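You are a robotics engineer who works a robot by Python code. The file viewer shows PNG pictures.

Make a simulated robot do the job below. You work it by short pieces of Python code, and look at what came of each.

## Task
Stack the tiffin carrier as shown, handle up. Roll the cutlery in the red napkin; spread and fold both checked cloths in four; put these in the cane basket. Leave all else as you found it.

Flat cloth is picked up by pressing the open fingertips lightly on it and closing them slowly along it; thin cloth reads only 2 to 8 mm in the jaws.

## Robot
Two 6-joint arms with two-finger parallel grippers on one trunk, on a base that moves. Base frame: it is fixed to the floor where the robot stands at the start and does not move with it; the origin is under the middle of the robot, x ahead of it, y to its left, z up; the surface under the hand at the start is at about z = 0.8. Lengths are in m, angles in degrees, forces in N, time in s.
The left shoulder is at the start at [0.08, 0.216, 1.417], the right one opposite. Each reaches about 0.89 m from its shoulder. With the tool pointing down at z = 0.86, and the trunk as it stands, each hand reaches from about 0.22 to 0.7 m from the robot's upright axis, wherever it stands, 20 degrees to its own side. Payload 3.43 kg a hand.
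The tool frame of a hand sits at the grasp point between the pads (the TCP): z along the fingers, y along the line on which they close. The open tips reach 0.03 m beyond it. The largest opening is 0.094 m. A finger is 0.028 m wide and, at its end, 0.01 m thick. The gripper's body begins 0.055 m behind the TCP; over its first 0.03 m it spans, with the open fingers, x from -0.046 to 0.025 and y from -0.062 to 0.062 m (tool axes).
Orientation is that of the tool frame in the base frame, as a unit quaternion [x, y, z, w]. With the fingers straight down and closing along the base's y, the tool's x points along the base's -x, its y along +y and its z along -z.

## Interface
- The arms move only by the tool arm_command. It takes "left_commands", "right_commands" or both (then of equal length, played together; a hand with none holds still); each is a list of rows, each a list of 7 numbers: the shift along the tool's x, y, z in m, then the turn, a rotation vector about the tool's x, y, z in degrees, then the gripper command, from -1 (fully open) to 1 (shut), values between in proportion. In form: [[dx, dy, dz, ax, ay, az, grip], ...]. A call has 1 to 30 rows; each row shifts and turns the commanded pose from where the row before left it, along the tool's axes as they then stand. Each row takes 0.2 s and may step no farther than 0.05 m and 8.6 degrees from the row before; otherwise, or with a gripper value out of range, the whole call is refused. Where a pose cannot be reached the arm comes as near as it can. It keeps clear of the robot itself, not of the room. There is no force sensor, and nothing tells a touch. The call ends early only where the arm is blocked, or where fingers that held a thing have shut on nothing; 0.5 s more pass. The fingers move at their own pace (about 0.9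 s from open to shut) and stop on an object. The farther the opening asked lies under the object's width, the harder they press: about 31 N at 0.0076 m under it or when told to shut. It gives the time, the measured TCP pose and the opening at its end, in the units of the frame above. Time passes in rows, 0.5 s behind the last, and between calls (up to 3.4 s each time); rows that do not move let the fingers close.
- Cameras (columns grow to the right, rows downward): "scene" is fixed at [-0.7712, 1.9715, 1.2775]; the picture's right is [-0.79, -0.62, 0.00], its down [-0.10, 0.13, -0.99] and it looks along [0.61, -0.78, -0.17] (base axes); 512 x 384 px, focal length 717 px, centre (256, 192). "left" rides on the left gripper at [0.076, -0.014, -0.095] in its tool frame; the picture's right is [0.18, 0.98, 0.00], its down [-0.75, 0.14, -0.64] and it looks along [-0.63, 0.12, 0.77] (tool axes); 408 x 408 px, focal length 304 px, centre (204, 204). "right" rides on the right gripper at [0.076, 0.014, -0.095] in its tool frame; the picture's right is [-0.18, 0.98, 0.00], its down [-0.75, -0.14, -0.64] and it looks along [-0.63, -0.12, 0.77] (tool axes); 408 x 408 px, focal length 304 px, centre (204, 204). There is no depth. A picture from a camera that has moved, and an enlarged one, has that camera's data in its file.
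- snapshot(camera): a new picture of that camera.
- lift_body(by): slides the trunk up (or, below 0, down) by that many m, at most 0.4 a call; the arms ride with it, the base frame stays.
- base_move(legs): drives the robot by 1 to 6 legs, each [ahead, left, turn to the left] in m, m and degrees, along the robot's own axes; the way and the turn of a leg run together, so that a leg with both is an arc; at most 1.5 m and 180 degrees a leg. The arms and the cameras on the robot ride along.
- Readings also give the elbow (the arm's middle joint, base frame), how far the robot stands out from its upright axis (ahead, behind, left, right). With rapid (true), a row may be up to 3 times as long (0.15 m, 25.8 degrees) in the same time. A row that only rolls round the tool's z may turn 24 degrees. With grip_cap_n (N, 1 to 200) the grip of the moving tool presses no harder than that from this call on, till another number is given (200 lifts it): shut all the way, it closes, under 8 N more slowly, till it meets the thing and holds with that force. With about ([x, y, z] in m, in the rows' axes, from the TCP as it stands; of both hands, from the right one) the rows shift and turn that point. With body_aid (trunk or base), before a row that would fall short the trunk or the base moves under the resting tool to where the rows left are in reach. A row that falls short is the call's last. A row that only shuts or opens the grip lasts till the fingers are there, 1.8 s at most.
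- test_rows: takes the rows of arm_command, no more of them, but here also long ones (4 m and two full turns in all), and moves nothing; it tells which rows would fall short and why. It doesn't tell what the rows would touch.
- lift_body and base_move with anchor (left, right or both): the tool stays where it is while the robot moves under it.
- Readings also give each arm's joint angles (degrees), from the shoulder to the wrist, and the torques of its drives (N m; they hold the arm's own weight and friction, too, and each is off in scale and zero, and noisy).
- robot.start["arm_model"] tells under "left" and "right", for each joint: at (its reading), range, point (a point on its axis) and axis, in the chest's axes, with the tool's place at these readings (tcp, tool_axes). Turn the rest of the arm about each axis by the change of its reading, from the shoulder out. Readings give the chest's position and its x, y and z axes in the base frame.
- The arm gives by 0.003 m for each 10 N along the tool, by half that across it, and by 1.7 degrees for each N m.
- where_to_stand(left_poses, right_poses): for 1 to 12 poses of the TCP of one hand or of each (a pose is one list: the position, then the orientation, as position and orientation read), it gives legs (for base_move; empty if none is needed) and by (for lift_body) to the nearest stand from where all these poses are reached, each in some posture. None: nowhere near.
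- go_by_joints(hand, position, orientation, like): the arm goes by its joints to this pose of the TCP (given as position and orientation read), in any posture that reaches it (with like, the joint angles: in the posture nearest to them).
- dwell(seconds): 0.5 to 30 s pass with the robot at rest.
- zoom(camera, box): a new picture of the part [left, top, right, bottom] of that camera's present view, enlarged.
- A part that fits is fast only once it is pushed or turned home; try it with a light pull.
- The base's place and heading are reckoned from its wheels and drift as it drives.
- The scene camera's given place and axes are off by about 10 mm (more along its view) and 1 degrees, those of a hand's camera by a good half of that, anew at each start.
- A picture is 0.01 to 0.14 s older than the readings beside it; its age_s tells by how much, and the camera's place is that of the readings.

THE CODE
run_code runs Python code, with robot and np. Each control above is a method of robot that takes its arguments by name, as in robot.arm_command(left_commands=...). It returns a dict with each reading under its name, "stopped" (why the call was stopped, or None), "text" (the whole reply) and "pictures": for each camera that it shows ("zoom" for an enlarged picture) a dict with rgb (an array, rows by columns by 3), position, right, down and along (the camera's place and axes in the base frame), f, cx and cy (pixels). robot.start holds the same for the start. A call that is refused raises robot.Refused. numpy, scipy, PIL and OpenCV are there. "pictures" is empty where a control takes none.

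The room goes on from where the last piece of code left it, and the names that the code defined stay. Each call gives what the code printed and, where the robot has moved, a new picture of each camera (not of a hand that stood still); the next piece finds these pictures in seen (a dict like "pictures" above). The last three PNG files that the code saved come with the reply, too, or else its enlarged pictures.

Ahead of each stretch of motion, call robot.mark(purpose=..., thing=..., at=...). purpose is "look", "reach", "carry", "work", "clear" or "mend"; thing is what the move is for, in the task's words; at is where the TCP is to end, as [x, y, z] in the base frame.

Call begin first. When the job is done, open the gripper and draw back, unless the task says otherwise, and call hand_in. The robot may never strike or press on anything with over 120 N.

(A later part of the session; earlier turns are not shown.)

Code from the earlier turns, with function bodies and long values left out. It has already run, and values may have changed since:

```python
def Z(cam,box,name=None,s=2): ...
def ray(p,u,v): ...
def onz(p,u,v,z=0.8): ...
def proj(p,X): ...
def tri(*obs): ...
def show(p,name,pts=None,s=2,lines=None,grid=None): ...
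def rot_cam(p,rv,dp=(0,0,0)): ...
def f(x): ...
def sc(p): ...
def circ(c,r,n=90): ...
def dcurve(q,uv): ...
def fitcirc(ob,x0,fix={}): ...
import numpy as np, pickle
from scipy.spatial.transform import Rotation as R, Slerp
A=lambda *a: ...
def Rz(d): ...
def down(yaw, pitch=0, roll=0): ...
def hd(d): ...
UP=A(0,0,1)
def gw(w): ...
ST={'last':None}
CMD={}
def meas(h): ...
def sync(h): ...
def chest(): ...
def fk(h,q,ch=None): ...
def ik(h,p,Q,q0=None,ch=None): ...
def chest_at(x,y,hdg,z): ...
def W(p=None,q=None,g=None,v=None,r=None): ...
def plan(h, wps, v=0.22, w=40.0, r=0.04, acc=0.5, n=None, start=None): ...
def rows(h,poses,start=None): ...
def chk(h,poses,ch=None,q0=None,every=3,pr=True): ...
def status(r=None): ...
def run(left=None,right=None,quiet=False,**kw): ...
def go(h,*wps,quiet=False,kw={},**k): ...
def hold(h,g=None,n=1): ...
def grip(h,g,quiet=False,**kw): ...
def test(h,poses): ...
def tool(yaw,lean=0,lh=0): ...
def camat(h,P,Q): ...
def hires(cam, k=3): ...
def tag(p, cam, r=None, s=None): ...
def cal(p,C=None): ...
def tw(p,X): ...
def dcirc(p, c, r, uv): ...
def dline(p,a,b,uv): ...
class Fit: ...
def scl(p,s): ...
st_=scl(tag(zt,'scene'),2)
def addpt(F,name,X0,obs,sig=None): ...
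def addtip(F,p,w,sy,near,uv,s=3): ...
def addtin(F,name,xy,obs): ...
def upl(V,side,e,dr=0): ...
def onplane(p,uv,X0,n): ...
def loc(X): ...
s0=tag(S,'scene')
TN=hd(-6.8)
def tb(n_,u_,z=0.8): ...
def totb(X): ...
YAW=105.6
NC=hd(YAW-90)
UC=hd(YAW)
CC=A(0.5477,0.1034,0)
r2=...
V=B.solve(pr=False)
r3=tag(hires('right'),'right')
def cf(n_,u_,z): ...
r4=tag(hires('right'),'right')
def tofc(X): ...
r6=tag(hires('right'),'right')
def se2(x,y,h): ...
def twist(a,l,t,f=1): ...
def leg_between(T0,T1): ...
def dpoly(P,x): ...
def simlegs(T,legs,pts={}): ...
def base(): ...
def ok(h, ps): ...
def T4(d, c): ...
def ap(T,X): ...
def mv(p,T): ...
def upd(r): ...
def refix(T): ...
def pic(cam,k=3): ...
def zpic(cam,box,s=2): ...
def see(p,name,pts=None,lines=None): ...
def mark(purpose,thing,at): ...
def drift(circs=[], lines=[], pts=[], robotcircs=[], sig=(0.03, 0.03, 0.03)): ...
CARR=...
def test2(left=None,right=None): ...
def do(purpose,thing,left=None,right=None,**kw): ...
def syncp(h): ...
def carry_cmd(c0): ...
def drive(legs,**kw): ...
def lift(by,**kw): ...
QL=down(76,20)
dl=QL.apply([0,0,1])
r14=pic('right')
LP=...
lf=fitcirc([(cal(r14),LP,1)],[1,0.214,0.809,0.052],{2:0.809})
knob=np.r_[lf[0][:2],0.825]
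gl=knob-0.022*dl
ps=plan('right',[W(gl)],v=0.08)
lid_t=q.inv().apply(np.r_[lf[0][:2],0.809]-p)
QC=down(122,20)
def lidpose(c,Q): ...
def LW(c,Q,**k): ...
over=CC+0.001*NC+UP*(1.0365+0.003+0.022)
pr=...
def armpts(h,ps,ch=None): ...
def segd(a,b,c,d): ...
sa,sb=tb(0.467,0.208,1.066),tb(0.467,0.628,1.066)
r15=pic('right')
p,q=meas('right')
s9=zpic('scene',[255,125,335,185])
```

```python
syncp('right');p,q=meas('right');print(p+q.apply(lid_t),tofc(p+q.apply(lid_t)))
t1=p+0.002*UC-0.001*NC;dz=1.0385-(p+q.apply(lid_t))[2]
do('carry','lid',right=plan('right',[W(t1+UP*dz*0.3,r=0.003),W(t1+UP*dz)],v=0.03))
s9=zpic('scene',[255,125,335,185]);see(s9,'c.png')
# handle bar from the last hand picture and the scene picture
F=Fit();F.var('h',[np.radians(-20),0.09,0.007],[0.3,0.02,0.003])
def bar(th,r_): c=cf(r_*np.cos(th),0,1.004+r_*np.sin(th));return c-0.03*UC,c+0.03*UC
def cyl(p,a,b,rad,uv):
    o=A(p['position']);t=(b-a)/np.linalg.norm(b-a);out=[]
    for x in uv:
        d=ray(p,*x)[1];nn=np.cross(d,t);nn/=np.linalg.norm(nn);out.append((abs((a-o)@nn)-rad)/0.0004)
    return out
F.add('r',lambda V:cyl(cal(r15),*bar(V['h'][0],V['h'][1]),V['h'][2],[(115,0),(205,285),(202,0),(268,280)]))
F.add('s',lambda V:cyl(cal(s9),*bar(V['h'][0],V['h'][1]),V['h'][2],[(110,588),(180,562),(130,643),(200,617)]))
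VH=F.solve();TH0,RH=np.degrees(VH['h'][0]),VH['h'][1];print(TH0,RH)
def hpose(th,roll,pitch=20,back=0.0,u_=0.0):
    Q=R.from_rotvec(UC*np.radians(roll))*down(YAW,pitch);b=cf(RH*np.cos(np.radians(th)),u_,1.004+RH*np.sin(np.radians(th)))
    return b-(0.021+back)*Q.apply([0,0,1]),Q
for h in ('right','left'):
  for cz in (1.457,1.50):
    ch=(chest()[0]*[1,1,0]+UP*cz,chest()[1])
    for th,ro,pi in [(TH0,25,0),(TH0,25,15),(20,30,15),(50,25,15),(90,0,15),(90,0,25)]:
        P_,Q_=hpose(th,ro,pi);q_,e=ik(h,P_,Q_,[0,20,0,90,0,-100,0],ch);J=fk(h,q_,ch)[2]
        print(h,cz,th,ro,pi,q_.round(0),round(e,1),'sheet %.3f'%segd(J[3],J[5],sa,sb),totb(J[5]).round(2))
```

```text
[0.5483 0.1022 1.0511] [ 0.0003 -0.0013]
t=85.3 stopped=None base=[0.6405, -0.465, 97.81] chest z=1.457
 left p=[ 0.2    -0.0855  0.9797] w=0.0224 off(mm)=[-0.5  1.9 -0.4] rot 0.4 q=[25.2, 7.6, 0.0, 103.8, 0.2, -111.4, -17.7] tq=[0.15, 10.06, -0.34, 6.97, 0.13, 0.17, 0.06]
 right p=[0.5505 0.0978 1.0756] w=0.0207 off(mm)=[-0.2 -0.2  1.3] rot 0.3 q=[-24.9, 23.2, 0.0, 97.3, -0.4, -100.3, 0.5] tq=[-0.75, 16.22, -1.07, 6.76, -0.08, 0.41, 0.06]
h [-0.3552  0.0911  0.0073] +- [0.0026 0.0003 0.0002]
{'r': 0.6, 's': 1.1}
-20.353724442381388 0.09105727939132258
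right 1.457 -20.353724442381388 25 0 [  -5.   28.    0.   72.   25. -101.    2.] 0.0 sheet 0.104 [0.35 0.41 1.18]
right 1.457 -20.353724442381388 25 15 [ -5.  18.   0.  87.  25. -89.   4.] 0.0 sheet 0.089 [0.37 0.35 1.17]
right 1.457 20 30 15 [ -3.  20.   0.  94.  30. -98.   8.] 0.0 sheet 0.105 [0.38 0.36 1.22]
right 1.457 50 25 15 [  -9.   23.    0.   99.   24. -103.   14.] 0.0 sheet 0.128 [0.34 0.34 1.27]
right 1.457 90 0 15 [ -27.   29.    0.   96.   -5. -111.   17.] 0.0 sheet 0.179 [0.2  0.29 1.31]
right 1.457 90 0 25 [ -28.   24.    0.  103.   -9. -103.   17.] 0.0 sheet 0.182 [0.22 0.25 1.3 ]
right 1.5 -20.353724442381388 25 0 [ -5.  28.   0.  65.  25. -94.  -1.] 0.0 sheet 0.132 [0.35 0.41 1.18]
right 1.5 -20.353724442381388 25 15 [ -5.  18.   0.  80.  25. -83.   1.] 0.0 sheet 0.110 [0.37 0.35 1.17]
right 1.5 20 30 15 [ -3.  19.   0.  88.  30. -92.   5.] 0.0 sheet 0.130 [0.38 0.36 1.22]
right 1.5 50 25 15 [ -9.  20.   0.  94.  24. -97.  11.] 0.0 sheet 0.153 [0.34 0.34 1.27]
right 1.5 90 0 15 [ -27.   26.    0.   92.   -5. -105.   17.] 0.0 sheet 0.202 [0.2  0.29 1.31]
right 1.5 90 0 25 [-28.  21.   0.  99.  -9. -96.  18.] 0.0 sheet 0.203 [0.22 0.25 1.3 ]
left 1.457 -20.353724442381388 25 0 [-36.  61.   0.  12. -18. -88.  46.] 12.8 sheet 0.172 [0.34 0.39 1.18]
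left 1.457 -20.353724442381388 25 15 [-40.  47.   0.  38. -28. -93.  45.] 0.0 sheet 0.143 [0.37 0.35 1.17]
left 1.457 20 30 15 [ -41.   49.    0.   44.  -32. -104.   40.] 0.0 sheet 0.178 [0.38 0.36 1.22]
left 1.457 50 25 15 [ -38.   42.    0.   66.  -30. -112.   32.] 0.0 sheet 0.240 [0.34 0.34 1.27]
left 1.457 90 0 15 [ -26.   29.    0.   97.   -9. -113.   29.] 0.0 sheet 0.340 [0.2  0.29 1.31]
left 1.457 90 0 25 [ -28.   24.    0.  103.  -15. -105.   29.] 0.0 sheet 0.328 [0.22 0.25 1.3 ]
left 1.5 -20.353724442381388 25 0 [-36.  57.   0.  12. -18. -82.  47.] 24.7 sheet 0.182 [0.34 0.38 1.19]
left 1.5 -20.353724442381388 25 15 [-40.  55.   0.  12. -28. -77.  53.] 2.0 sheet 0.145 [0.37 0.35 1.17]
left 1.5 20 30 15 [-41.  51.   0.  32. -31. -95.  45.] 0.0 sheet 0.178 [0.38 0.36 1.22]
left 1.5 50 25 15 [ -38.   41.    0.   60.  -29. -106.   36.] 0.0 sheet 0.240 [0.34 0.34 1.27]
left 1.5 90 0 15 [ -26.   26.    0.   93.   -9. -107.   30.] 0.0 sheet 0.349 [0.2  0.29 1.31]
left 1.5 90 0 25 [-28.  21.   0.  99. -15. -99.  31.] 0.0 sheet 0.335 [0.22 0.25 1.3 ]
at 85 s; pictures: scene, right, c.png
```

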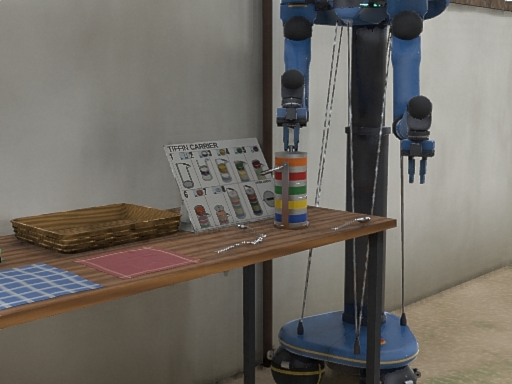

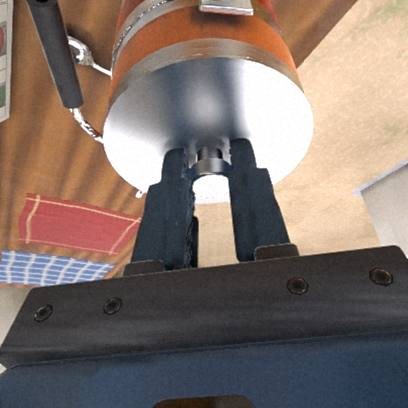

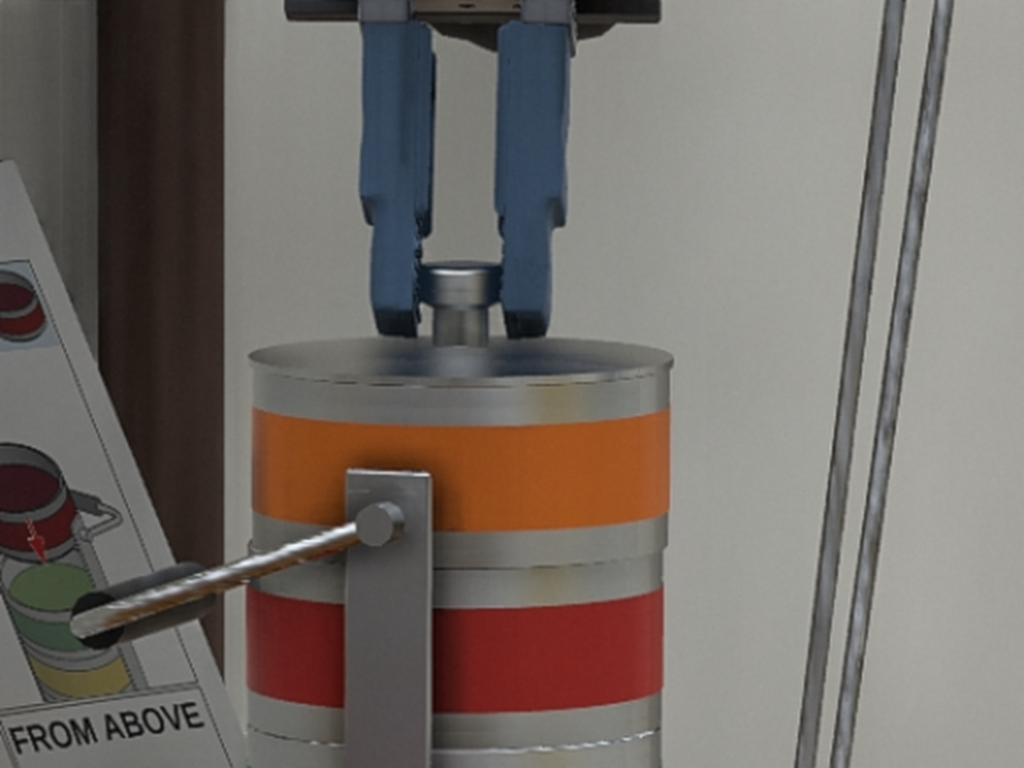

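```python
mark('clear','lid',CMD['right'][0]+UP*0.025);grip('right',gw(0.031),quiet=True)
p=CMD['right'][0];PI=13
Pa,Qa=hpose(TH0,25,PI,back=0.07);Pb,Qb=hpose(TH0,25,PI)
pr=plan('right',[W(p+UP*0.028,r=0.012),W(cf(0.085,-0.01,1.098),hpose(0,15,PI)[1],r=0.03),W(Pa,Qa,g=gw(0.028),r=0.02),W(Pb,Qb,v=0.08)],v=0.18)
print([round(segd(e_,w_,sa,sb),3) for q_,s_,e_,w_,p_,Q_ in armpts('right',pr)])
do('reach','handle of the tiffin carrier',right=pr)
r16=pic('right');see(r16,'a.png',lines=[np.array(bar(np.radians(TH0),RH))])
s9=zpic('scene',[235,115,335,195]);see(s9,'c.png')
```

```text
[np.float64(0.171), np.float64(0.168), np.float64(0.156), np.float64(0.146), np.float64(0.135), np.float64(0.122), np.float64(0.109), np.float64(0.104), np.float64(0.1), np.float64(0.096), np.float64(0.093), np.float64(0.09)]
t=89.0 stopped=None base=[0.6405, -0.465, 97.81] chest z=1.457
 left p=[ 0.2    -0.0853  0.9796] w=0.0224 off(mm)=[-0.5  2.1 -0.5] rot 0.4 q=[25.2, 7.6, 0.0, 103.8, 0.2, -111.4, -17.7] tq=[0.17, 10.25, -0.19, 7.07, 0.13, 0.15, 0.05]
 right p=[0.6398 0.1247 0.9911] w=0.0279 off(mm)=[0.3 0.6 0.2] rot 0.5 q=[-5.5, 19.3, 0.0, 85.5, 24.6, -91.1, 3.9] tq=[0.22, 15.7, -0.82, 7.83, 0.35, 0.3, -0.01]
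at 89 s; pictures: scene, right, a.png, c.png
```

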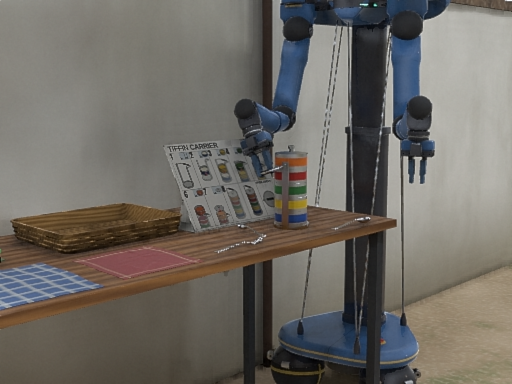

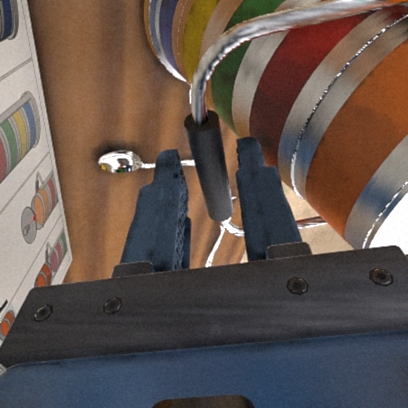

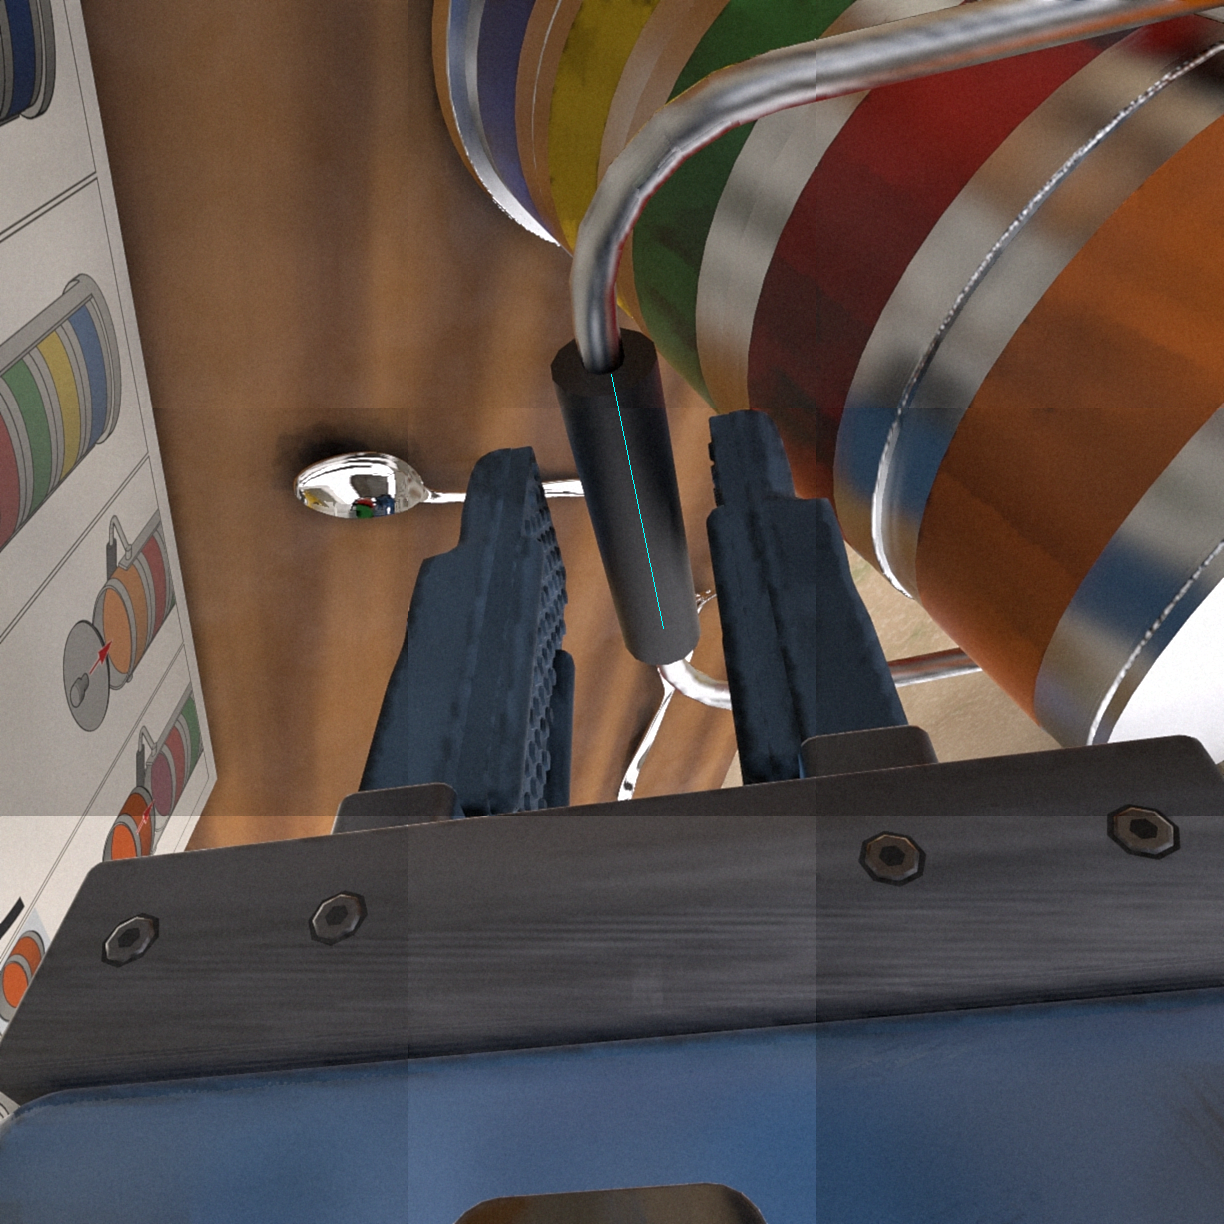

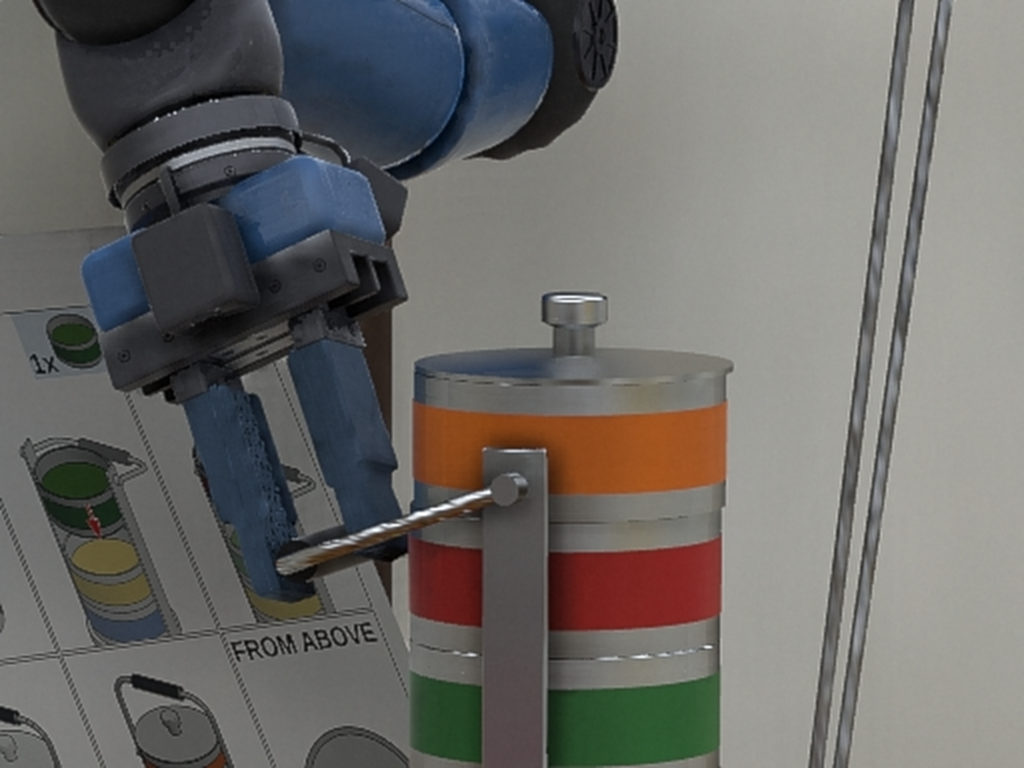

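```python
mark('work','handle of the tiffin carrier',hpose(90,0,PI)[0])
grip('right',1.0,grip_cap_n=7)
def arc(a,b,n_):
    out=[]
    for k in range(1,n_+1):
        f_=k/n_;f_=0.5*f_+0.5*(3*f_*f_-2*f_**3);th=a+(b-a)*f_
        P_,Q_=hpose(th,np.interp(th,[35,90],[25,0]),PI);out.append((P_,Q_,1.0))
    return out
do('work','handle of the tiffin carrier',right=arc(TH0,45,10))
r17=pic('right');see(r17,'a.png',lines=[np.array(bar(np.radians(45),RH))])
s9=zpic('scene',[235,110,345,235]);see(s9,'c.png',lines=CARR+[circ(CC+UP*0.8109,0.0582)])
```

```text
t=90.5 stopped=None base=[0.6404, -0.465, 97.81] chest z=1.457
 left p=[ 0.1996 -0.0854  0.9794] w=0.0224 off(mm)=[-0.9  2.  -0.7] rot 0.4 q=[25.2, 7.6, 0.0, 103.8, 0.2, -111.4, -17.7] tq=[0.11, 10.08, -0.12, 7.02, 0.12, 0.14, 0.03]
 right p=[0.6388 0.1246 0.9916] w=0.0146 off(mm)=[-0.7  0.5  0.7] rot 0.4 q=[-5.6, 19.2, 0.0, 85.6, 24.6, -91.1, 4.1] tq=[0.2, 13.79, -0.87, 6.89, 0.14, 0.03, -0.05]
t=92.9 stopped=None base=[0.6404, -0.465, 97.81] chest z=1.457
 left p=[ 0.2001 -0.0855  0.9797] w=0.0224 off(mm)=[-0.4  1.9 -0.4] rot 0.4 q=[25.2, 7.6, 0.0, 103.8, 0.2, -111.4, -17.7] tq=[0.06, 9.79, -0.41, 7.04, 0.13, 0.16, 0.06]
 right p=[0.6186 0.1182 1.0892] w=0.0146 off(mm)=[0.7 0.1 1.6] rot 0.6 q=[-10.0, 23.8, 0.0, 98.0, 19.7, -105.7, 12.8] tq=[-1.7, 16.77, -1.21, 6.21, 0.71, 0.57, 0.02]
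at 93 s; pictures: scene, right, a.png, c.png
```

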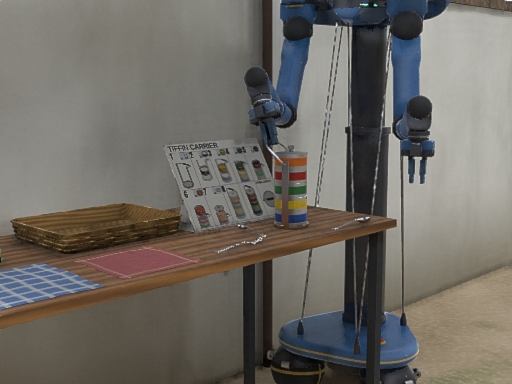

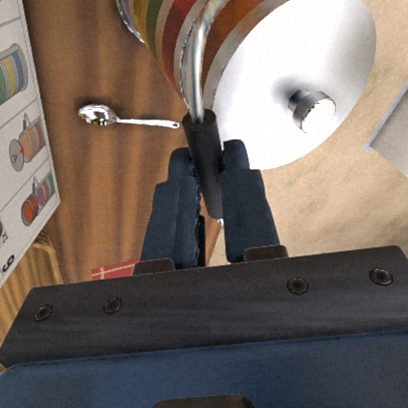

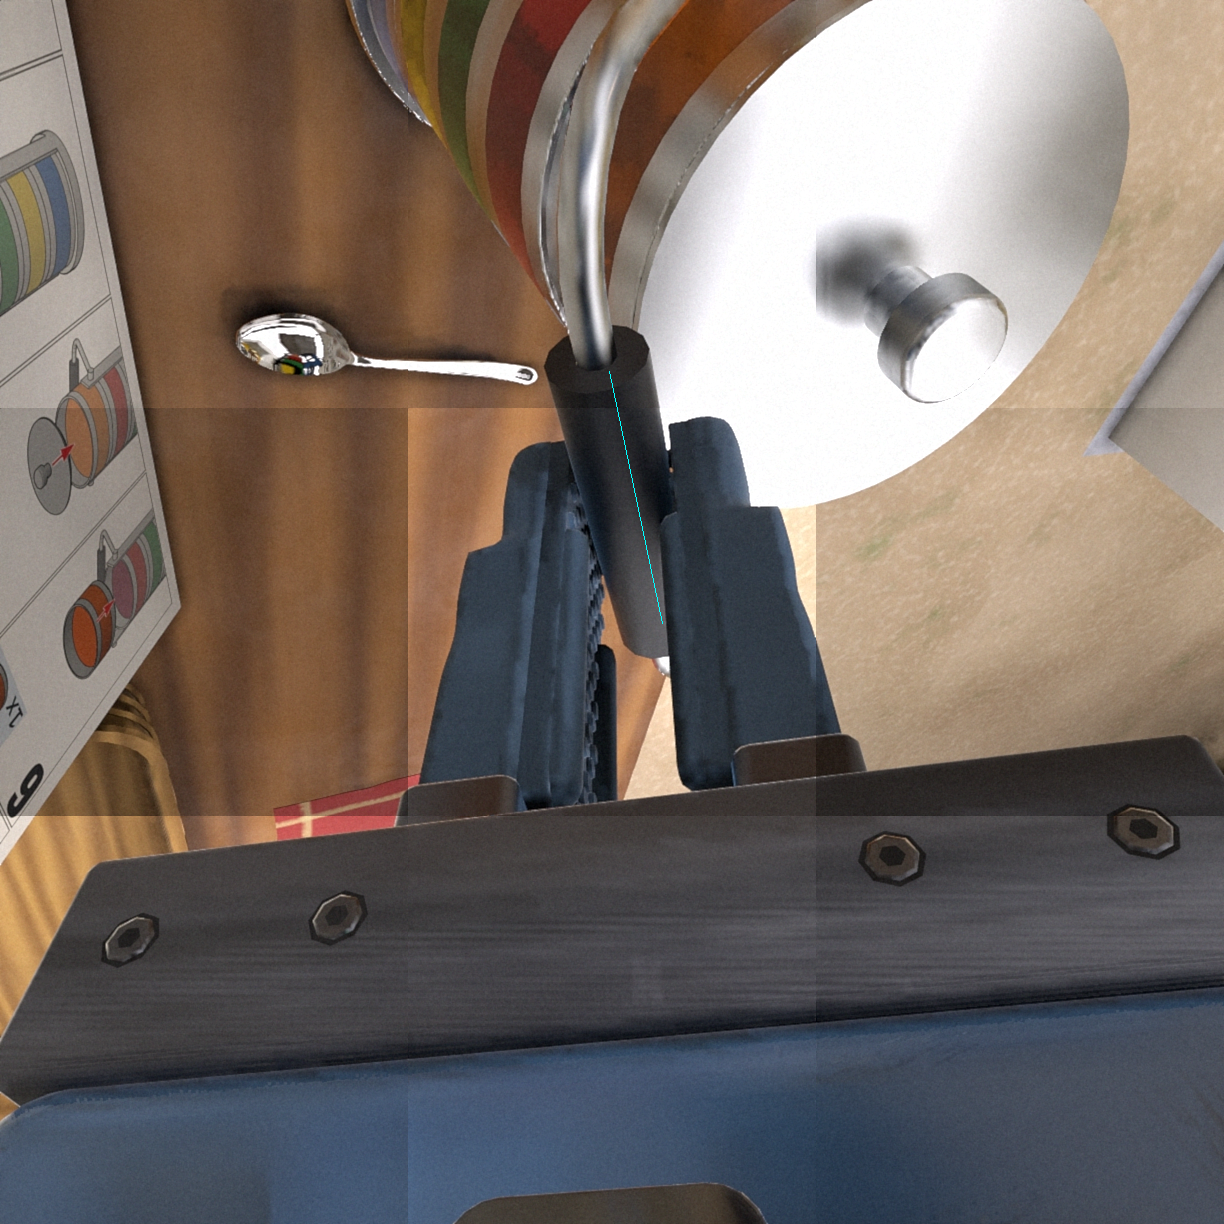

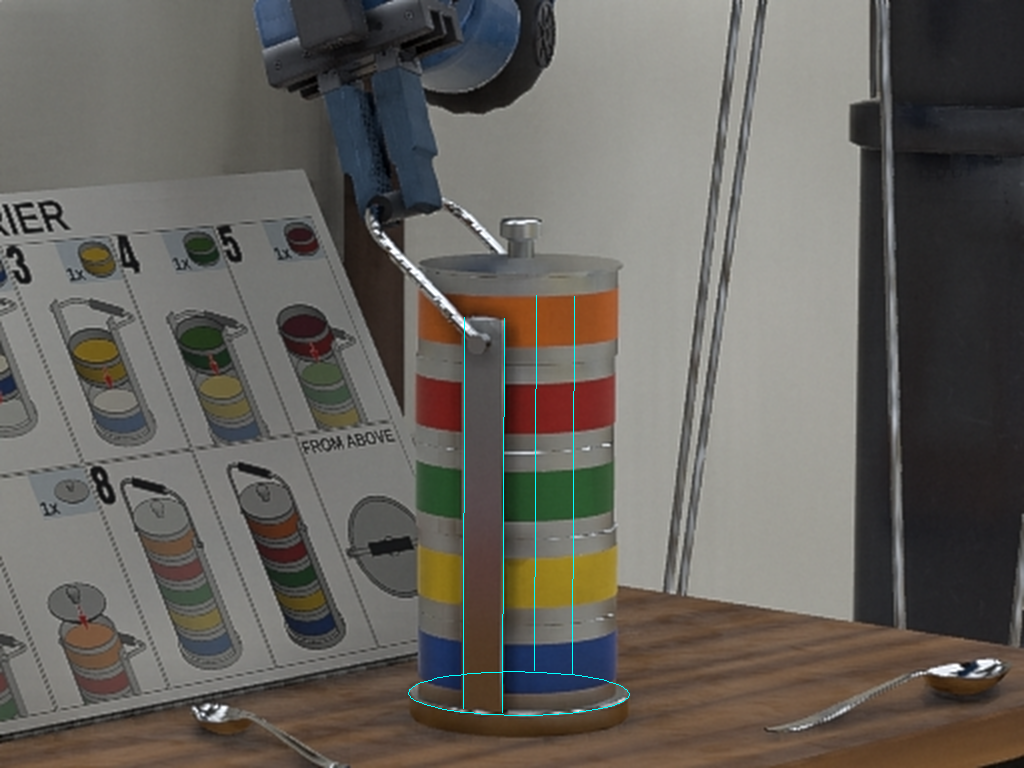

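```python
do('work','handle of the tiffin carrier',right=arc(45,90,9))
s9=zpic('scene',[235,110,345,235]);see(s9,'c.png',lines=CARR[2:]+[circ(CC+UP*0.8109,0.0582)],pts=[cf(0,0.064,1.004),cf(0,0.03,1.004+RH),cf(0,0.06,1.06)])
s10=zpic('scene',[262,118,322,178]);see(s10,'b.png',pts=[cf(0,0.064,1.004),cf(0,0.032,1.004+RH),cf(0,0.06,1.06)])
```

```text
t=95.8 stopped=None base=[0.6405, -0.465, 97.81] chest z=1.457
 left p=[ 0.2    -0.0858  0.9798] w=0.0224 off(mm)=[-0.5  1.6 -0.3] rot 0.4 q=[25.2, 7.6, 0.0, 103.8, 0.2, -111.4, -17.7] tq=[0.16, 9.78, -0.17, 6.84, 0.12, 0.19, 0.05]
 right p=[0.5491 0.0988 1.1161] w=0.0146 off(mm)=[ 0.1 -0.1  0.6] rot 0.3 q=[-26.4, 30.5, 0.0, 94.5, -4.6, -112.4, 16.6] tq=[0.44, 17.25, -0.8, 5.89, -0.06, 0.32, -0.15]
at 96 s; pictures: scene, right, c.png, b.png
```

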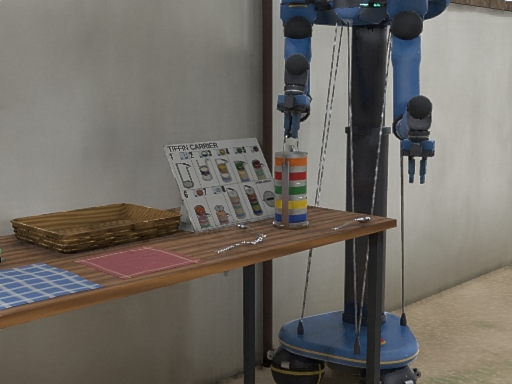

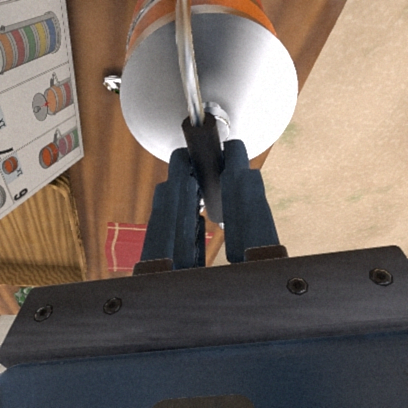

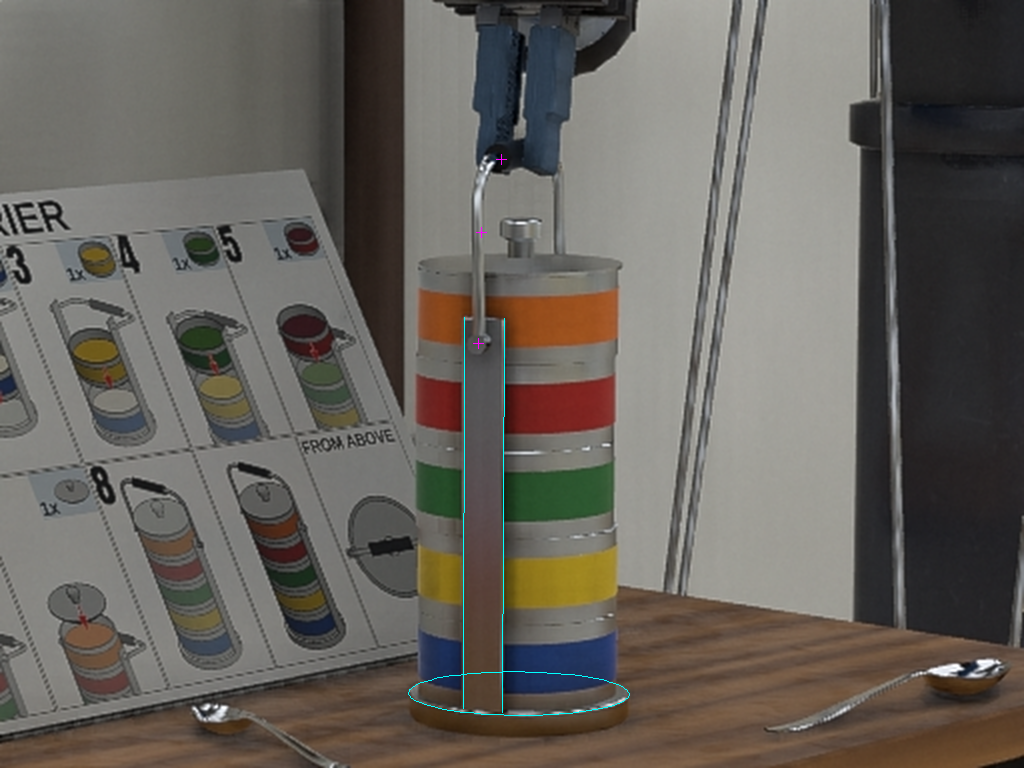

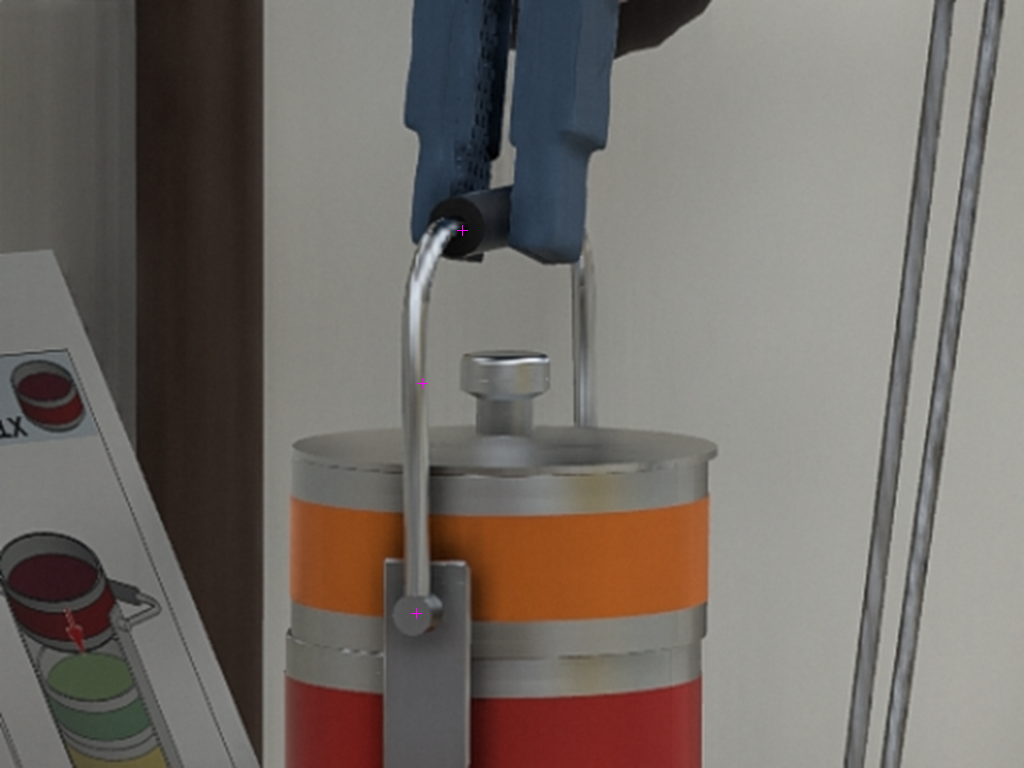

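```python
mark('clear','handle of the tiffin carrier',tb(0.40,0.09,0.97));grip('right',gw(0.032),grip_cap_n=200)
s10=zpic('scene',[262,118,322,178]);see(s10,'b.png',pts=[cf(0,0.064,1.004),cf(0,0.032,1.004+RH)])
sp_tip=tri((cal(r3),838,121),(cal(r2),1196,372),(cal(st_),943,411));sp_end=tri((cal(r3),597,762),(cal(r4),733,350),(cal(r6),570,390),(cal(st_),570,512));sp_neck=tri((cal(r2),1020,578),(cal(st_),808,427))
print(sp_tip,sp_end,sp_neck)
ax=sp_end[0]-sp_tip[0];ax[2]=0;Ls=np.linalg.norm(ax);ax/=Ls;ys=np.degrees(np.arctan2(ax[1],ax[0]));print(Ls,ys)
gs=sp_tip[0]*[1,1,0]+ax*0.085+UP*0.834
p,q,g=CMD['right']
pr=plan('right',[W(p-0.028*q.apply([0,0,1]),down(YAW,19),r=0.012),W(tb(0.22,0.20,1.125),down(YAW,35),r=0.05),W(tb(0.42,0.10,0.97),down(98))],v=0.22)
pl=plan('left',[W(gs+UP*0.075-0.01*TN,down(ys),g=gw(0.03),r=0.02),W(gs+UP*0.045)],v=0.2)
pl=hold('left',n=max(0,len(pr)-len(pl)+2))+pl
print([round(segd(e_,w_,sa,sb),3) for q_,s_,e_,w_,p_,Q_ in armpts('right',pr)]);print(test2(left=pl,right=pr))
```

```text
t=96.6 stopped=None base=[0.6388, -0.465, 98.01] chest z=1.457
 left p=[ 0.2001 -0.0853  0.9796] w=0.0224 off(mm)=[-0.4  2.1 -0.5] rot 0.4 q=[25.2, 7.6, 0.0, 103.8, 0.2, -111.4, -17.7] tq=[0.09, 10.12, -0.22, 7.19, 0.08, 0.13, 0.04]
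 right p=[0.5493 0.1    1.1153] w=0.0316 off(mm)=[ 0.3  1.1 -0.2] rot 0.2 q=[-26.4, 30.5, 0.0, 94.4, -4.6, -112.3, 16.6] tq=[-0.17, 17.76, -1.83, 7.17, -0.12, 0.38, -0.01]
(array([ 0.3802, -0.1179,  0.8137]), [0.0056891159051477075, 0.004005611591314882, 0.0036474598949524646]) (array([0.4151, 0.0682, 0.8016]), [0.0017287640754447393, 0.0007385105061383436, 7.757631997136613e-05, 0.0013361486252632274]) (array([ 0.395 , -0.0558,  0.8147]), [0.0006289468618830001, 0.0006289468618829906])
0.18928614026787546 79.3726991007716
[np.float64(0.18), np.float64(0.183), np.float64(0.198), np.float64(0.218), np.float64(0.233), np.float64(0.237), np.float64(0.234), np.float64(0.226), np.float64(0.212), np.float64(0.189), np.float64(0.168), np.float64(0.16)]
True
at 97 s; pictures: scene, right, b.png
```

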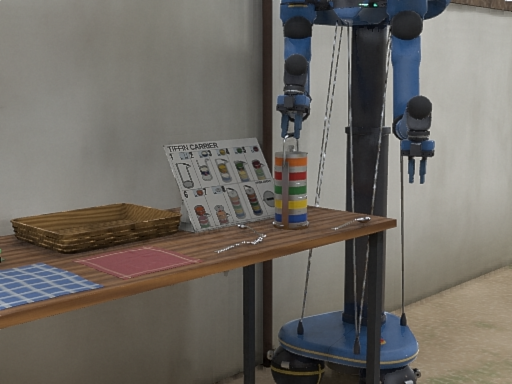

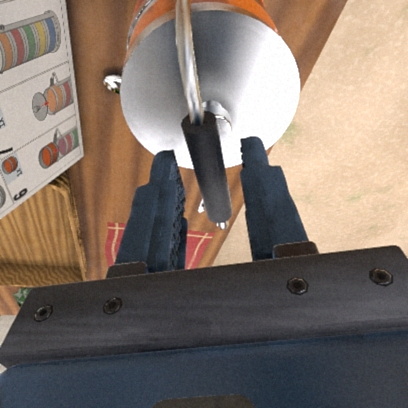

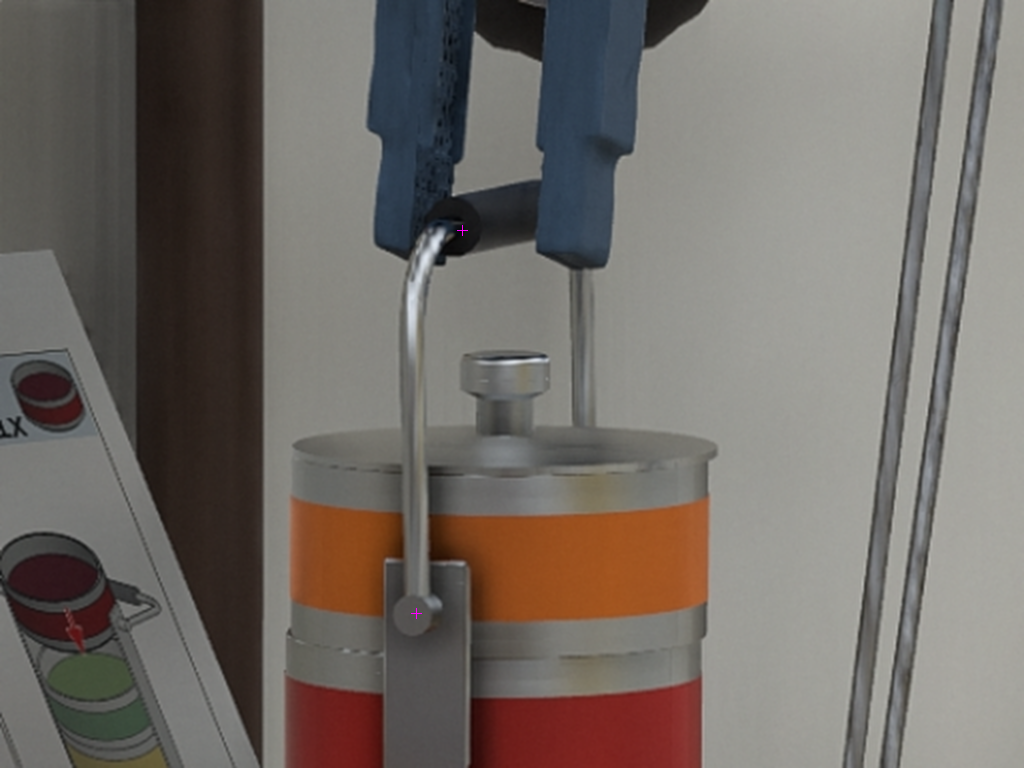

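```python
do('reach','spoon (cutlery)',left=pl,right=pr,lead='left')
l18=pic('left');see(l18,'a.png',pts=[sp_tip[0],sp_end[0],sp_neck[0]])
s9=zpic('scene',[250,125,400,237]);see(s9,'c.png')
```

```text
t=100.0 stopped=None base=[0.6388, -0.4651, 98.01] chest z=1.457
 left p=[ 0.3954 -0.0339  0.8788] w=0.0286 off(mm)=[-0.5  0.4 -0.2] rot 0.4 q=[-5.0, 3.9, 0.0, 90.1, -0.1, -93.7, -13.5] tq=[0.51, 8.54, -0.23, 7.65, 0.2, 0.13, 0.04]
 right p=[ 0.7567 -0.162   0.9693] w=0.0316 off(mm)=[ 1.4  1.6 -0.7] rot 0.5 q=[-16.2, -22.0, 0.0, 130.7, -0.4, -108.4, 15.8] tq=[-0.27, 2.51, -0.91, 6.66, -0.11, 0.13, 0.07]
at 100 s; pictures: scene, right, left, a.png, c.png
```

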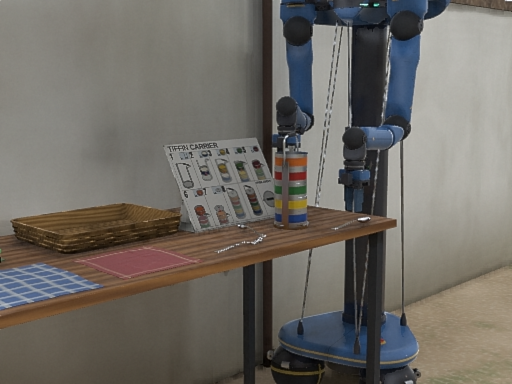

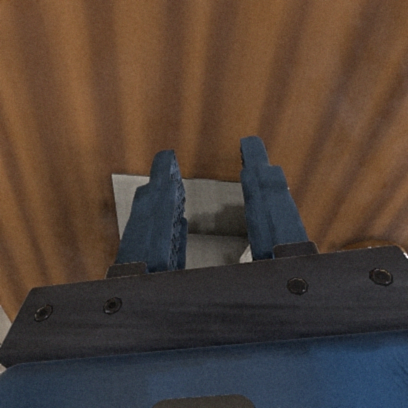

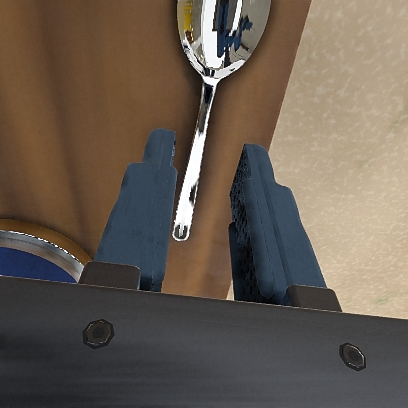

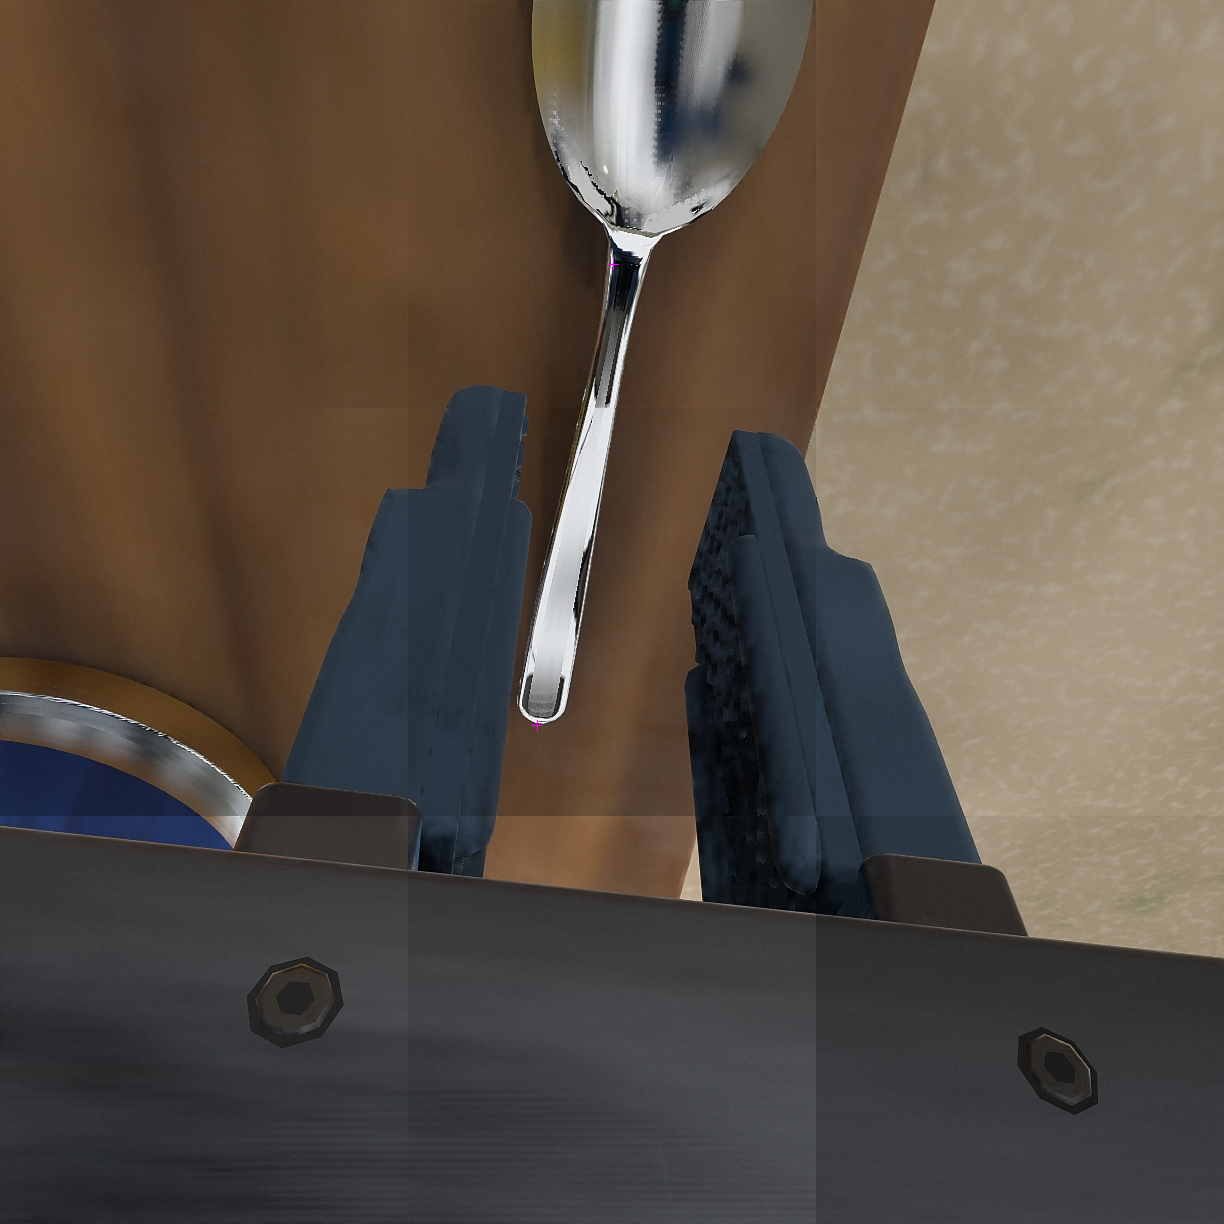

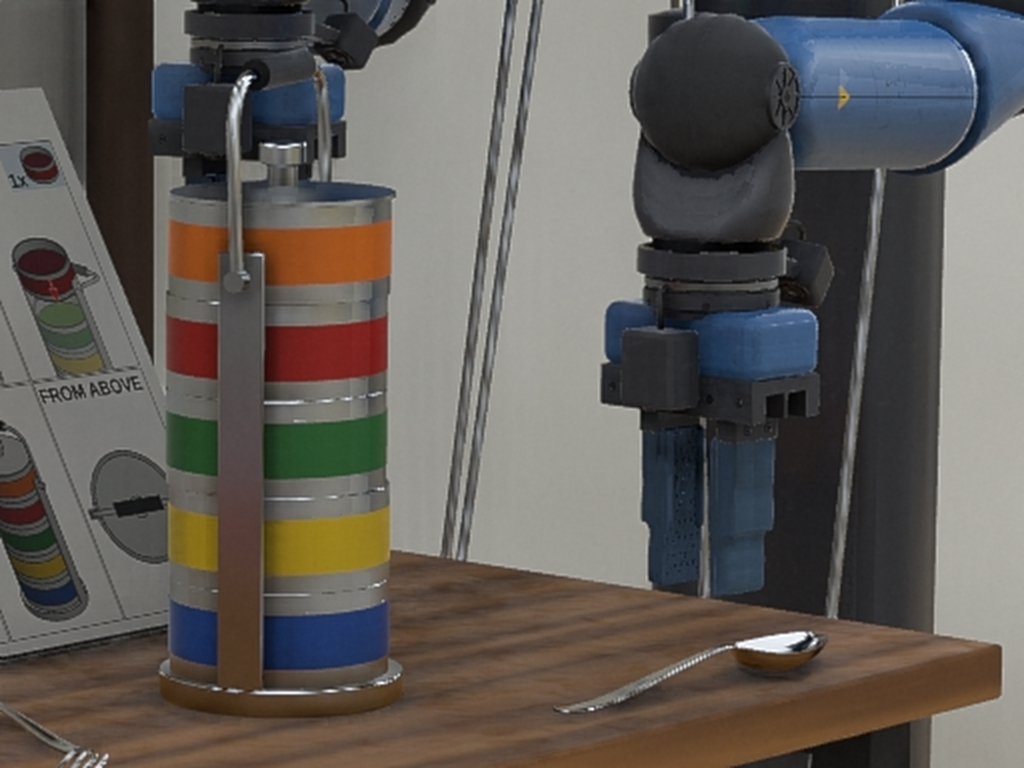

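```python
syncp('left')
ps=plan('left',[W(gs)],v=0.1);do('reach','spoon (cutlery)',left=ps+[(ps[-1][0],ps[-1][1],1.0)],grip_cap_n=20)
print('napkin',[totb(onz(cal(r15),*uv,0.801)).round(3) for uv in [(88,567),(432,643),(355,757),(63,716)]])
print('blue',[totb(onz(cal(r15),*uv,0.801)).round(3) for uv in [(12,738),(352,783),(297,838),(5,838)]],'table end',totb(onz(cal(r15),0,848)),totb(onz(cal(r15),120,853)))
print('scene napkin',[totb(onz(cal(s0),*uv,0.801)).round(3) for uv in [(73,261),(146,246),(199.5,261.5),(124,279.5)]])
print('scene blue',[totb(onz(cal(s0),*uv,0.801)).round(3) for uv in [(42,263),(105,286.5)]],'green',totb(onz(cal(s0),5,260,0.801)))
print('basket',[totb(onz(cal(s0),*uv,0.858)).round(3) for uv in [(10,221),(126,203.5),(182,214),(63,236)]])
Fp=tb(-0.25,0.90);TF=se2(Fp[0],Fp[1],-6.8)
Ta=base()@se2(-0.12,0,0);b_=tb(-0.37,-0.12);Tb=se2(b_[0],b_[1],-6.8);c_=tb(-0.36,0.45);Tc=se2(c_[0],c_[1],-6.8)
legs=[leg_between(base(),Ta),leg_between(Ta,Tb),leg_between(Tb,Tc),leg_between(Tc,TF)]
simlegs(base(),legs)
# where the tucked hands pass
Bi=np.linalg.inv(base())
for h,P_ in (('left',tb(0.0,0.05)),('right',CMD['right'][0])):
    b=Bi@np.r_[P_[:2],1];T=base();tr=[]
    for lg in legs:
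        tr+=[totb(np.r_[(T@twist(*lg,f_)@b)[:2],0])[:2] for f_ in np.linspace(0,1,15)];T=T@twist(*lg)
    tr=A(tr);print(h,b[:2].round(3),'nearest carrier',np.linalg.norm(tr-totb(CC)[:2],axis=1).min().round(3),'end',tr[-1].round(3))
```

```text
t=102.4 stopped=None base=[0.6388, -0.4651, 98.01] chest z=1.457
 left p=[ 0.3958 -0.0332  0.8339] w=0.0061 off(mm)=[-0.1  1.1 -0.1] rot 0.5 q=[-5.1, 5.0, 0.0, 80.8, -0.1, -85.5, -13.9] tq=[0.21, 9.84, -0.21, 7.18, 0.11, 0.15, 0.03]
 right p=[ 0.7566 -0.1619  0.9694] w=0.0316 off(mm)=[ 1.3  1.7 -0.6] rot 0.5 q=[-16.2, -22.0, 0.0, 130.7, -0.4, -108.4, 15.8] tq=[0.21, 2.3, -0.84, 7.31, -0.12, 0.1, -0.03]
napkin [array([0.287, 0.829, 0.801]), array([0.049, 0.836, 0.801]), array([0.039, 1.076, 0.801]), array([0.289, 1.076, 0.801])]
blue [array([0.325, 1.14 , 0.801]), array([0.022, 1.144, 0.801]), array([0.032, 1.339, 0.801]), array([0.328, 1.438, 0.801])] table end [0.3326 1.4813 0.8   ] [0.2099 1.4619 0.8   ]
scene napkin [array([0.286, 1.08 , 0.801]), array([0.288, 0.843, 0.801]), array([0.044, 0.852, 0.801]), array([0.042, 1.089, 0.801])]
scene blue [array([0.325, 1.148, 0.801]), array([0.025, 1.154, 0.801])] green [0.4242 1.2003 0.801 ]
basket [array([0.642, 1.075, 0.858]), array([0.647, 0.657, 0.858]), array([0.362, 0.648, 0.858]), array([0.344, 1.073, 0.858])]
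[-0.12 -0.    0.  ] {'leg1': 0.056, 'leg2': 0.066, 'pipe': 0.106} wall 0.091 end [ 0.656 -0.584] 98.0
[  -0.33     0.825 -104.81 ] {'leg1': 0.138, 'leg2': 0.126, 'pipe': 0.106} wall 0.091 end [-0.055 -0.288] -6.8
[0.01 0.57 0.  ] {'leg1': 0.13, 'leg2': 0.75, 'pipe': 0.863} wall 0.845 end [0.022 0.276] -6.8
[0.11 0.45 0.  ] {'leg1': 0.221, 'leg2': 0.781, 'pipe': 0.96} wall 0.735 end [0.185 0.71 ] -6.8
left [0.341 0.261] nearest carrier 0.207 end [0.091 1.161]
right [ 0.282 -0.157] nearest carrier 0.241 end [0.032 0.743]
at 102 s; pictures: scene, left
```

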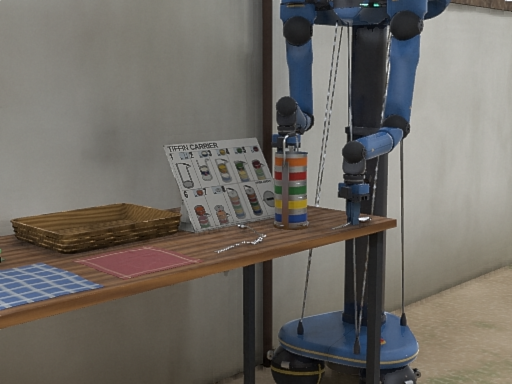

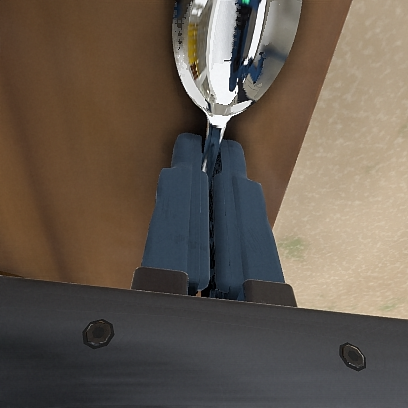

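```python
def body(x,y,z): return np.r_[(base()@A(x,y,1))[:2],z]
def byaw(a): return ST['last']['robot x, y, heading'][2]+a
pl=plan('left',[W(gs+UP*0.05,r=0.03),W(body(0.29,0.24,0.96),down(byaw(-90)))],v=0.2,w=42)
do('carry','spoon (cutlery)',left=pl)
mark('carry','spoon (cutlery)',tb(0.04,1.14,0.96))
drive(legs)
r19=pic('right');l19=pic('left')
NAP=[tb(0.288,0.84),tb(0.045,0.845),tb(0.041,1.085),tb(0.287,1.08)]
see(r19,'a.png',lines=[A(NAP+NAP[:1]),A([tb(0,0.4),tb(0,1.2)])],pts=[V['tine'],V['tsp'],V['sheetL']]);see(l19,'b.png',lines=[A(NAP+NAP[:1])],pts=[V['tine'],V['tsp']])
```

```text
t=106.2 stopped=None base=[0.6388, -0.4651, 98.01] chest z=1.457
 left p=[ 0.3597 -0.2103  0.959 ] w=0.0061 off(mm)=[-1.   1.1 -1. ] rot 0.5 q=[6.9, -22.3, 0.0, 129.0, -0.3, -106.5, -97.1] tq=[0.4, 1.36, -0.29, 7.39, 0.08, 0.12, 0.04]
 right p=[ 0.7566 -0.1619  0.9694] w=0.0316 off(mm)=[ 1.3  1.7 -0.6] rot 0.5 q=[-16.2, -22.0, 0.0, 130.7, -0.4, -108.4, 15.8] tq=[-0.15, 2.64, -0.37, 7.04, -0.07, 0.06, 0.0]
t=119.5 stopped=None base=[0.1615, 0.72, -6.09] chest z=1.457
 left p=[0.4754 0.9307 0.9601] w=0.0061 off(mm)=[0.9 1.6 0.1] rot 0.4 q=[7.4, -22.3, 0.0, 129.1, 0.0, -106.5, -97.5] tq=[-0.52, 0.92, -0.32, 7.64, -0.04, 0.21, 0.1]
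 right p=[0.4274 0.5335 0.9691] w=0.0316 off(mm)=[ 1.1 -1.1 -0.9] rot 0.4 q=[-16.2, -21.9, 0.0, 130.6, -0.3, -108.6, 15.9] tq=[-0.45, 2.62, -0.89, 7.42, 0.01, 0.25, -0.07]
[0.34, 0.39, 0.38, 0.35] None
at 120 s; pictures: scene, right, left, a.png, b.png
```

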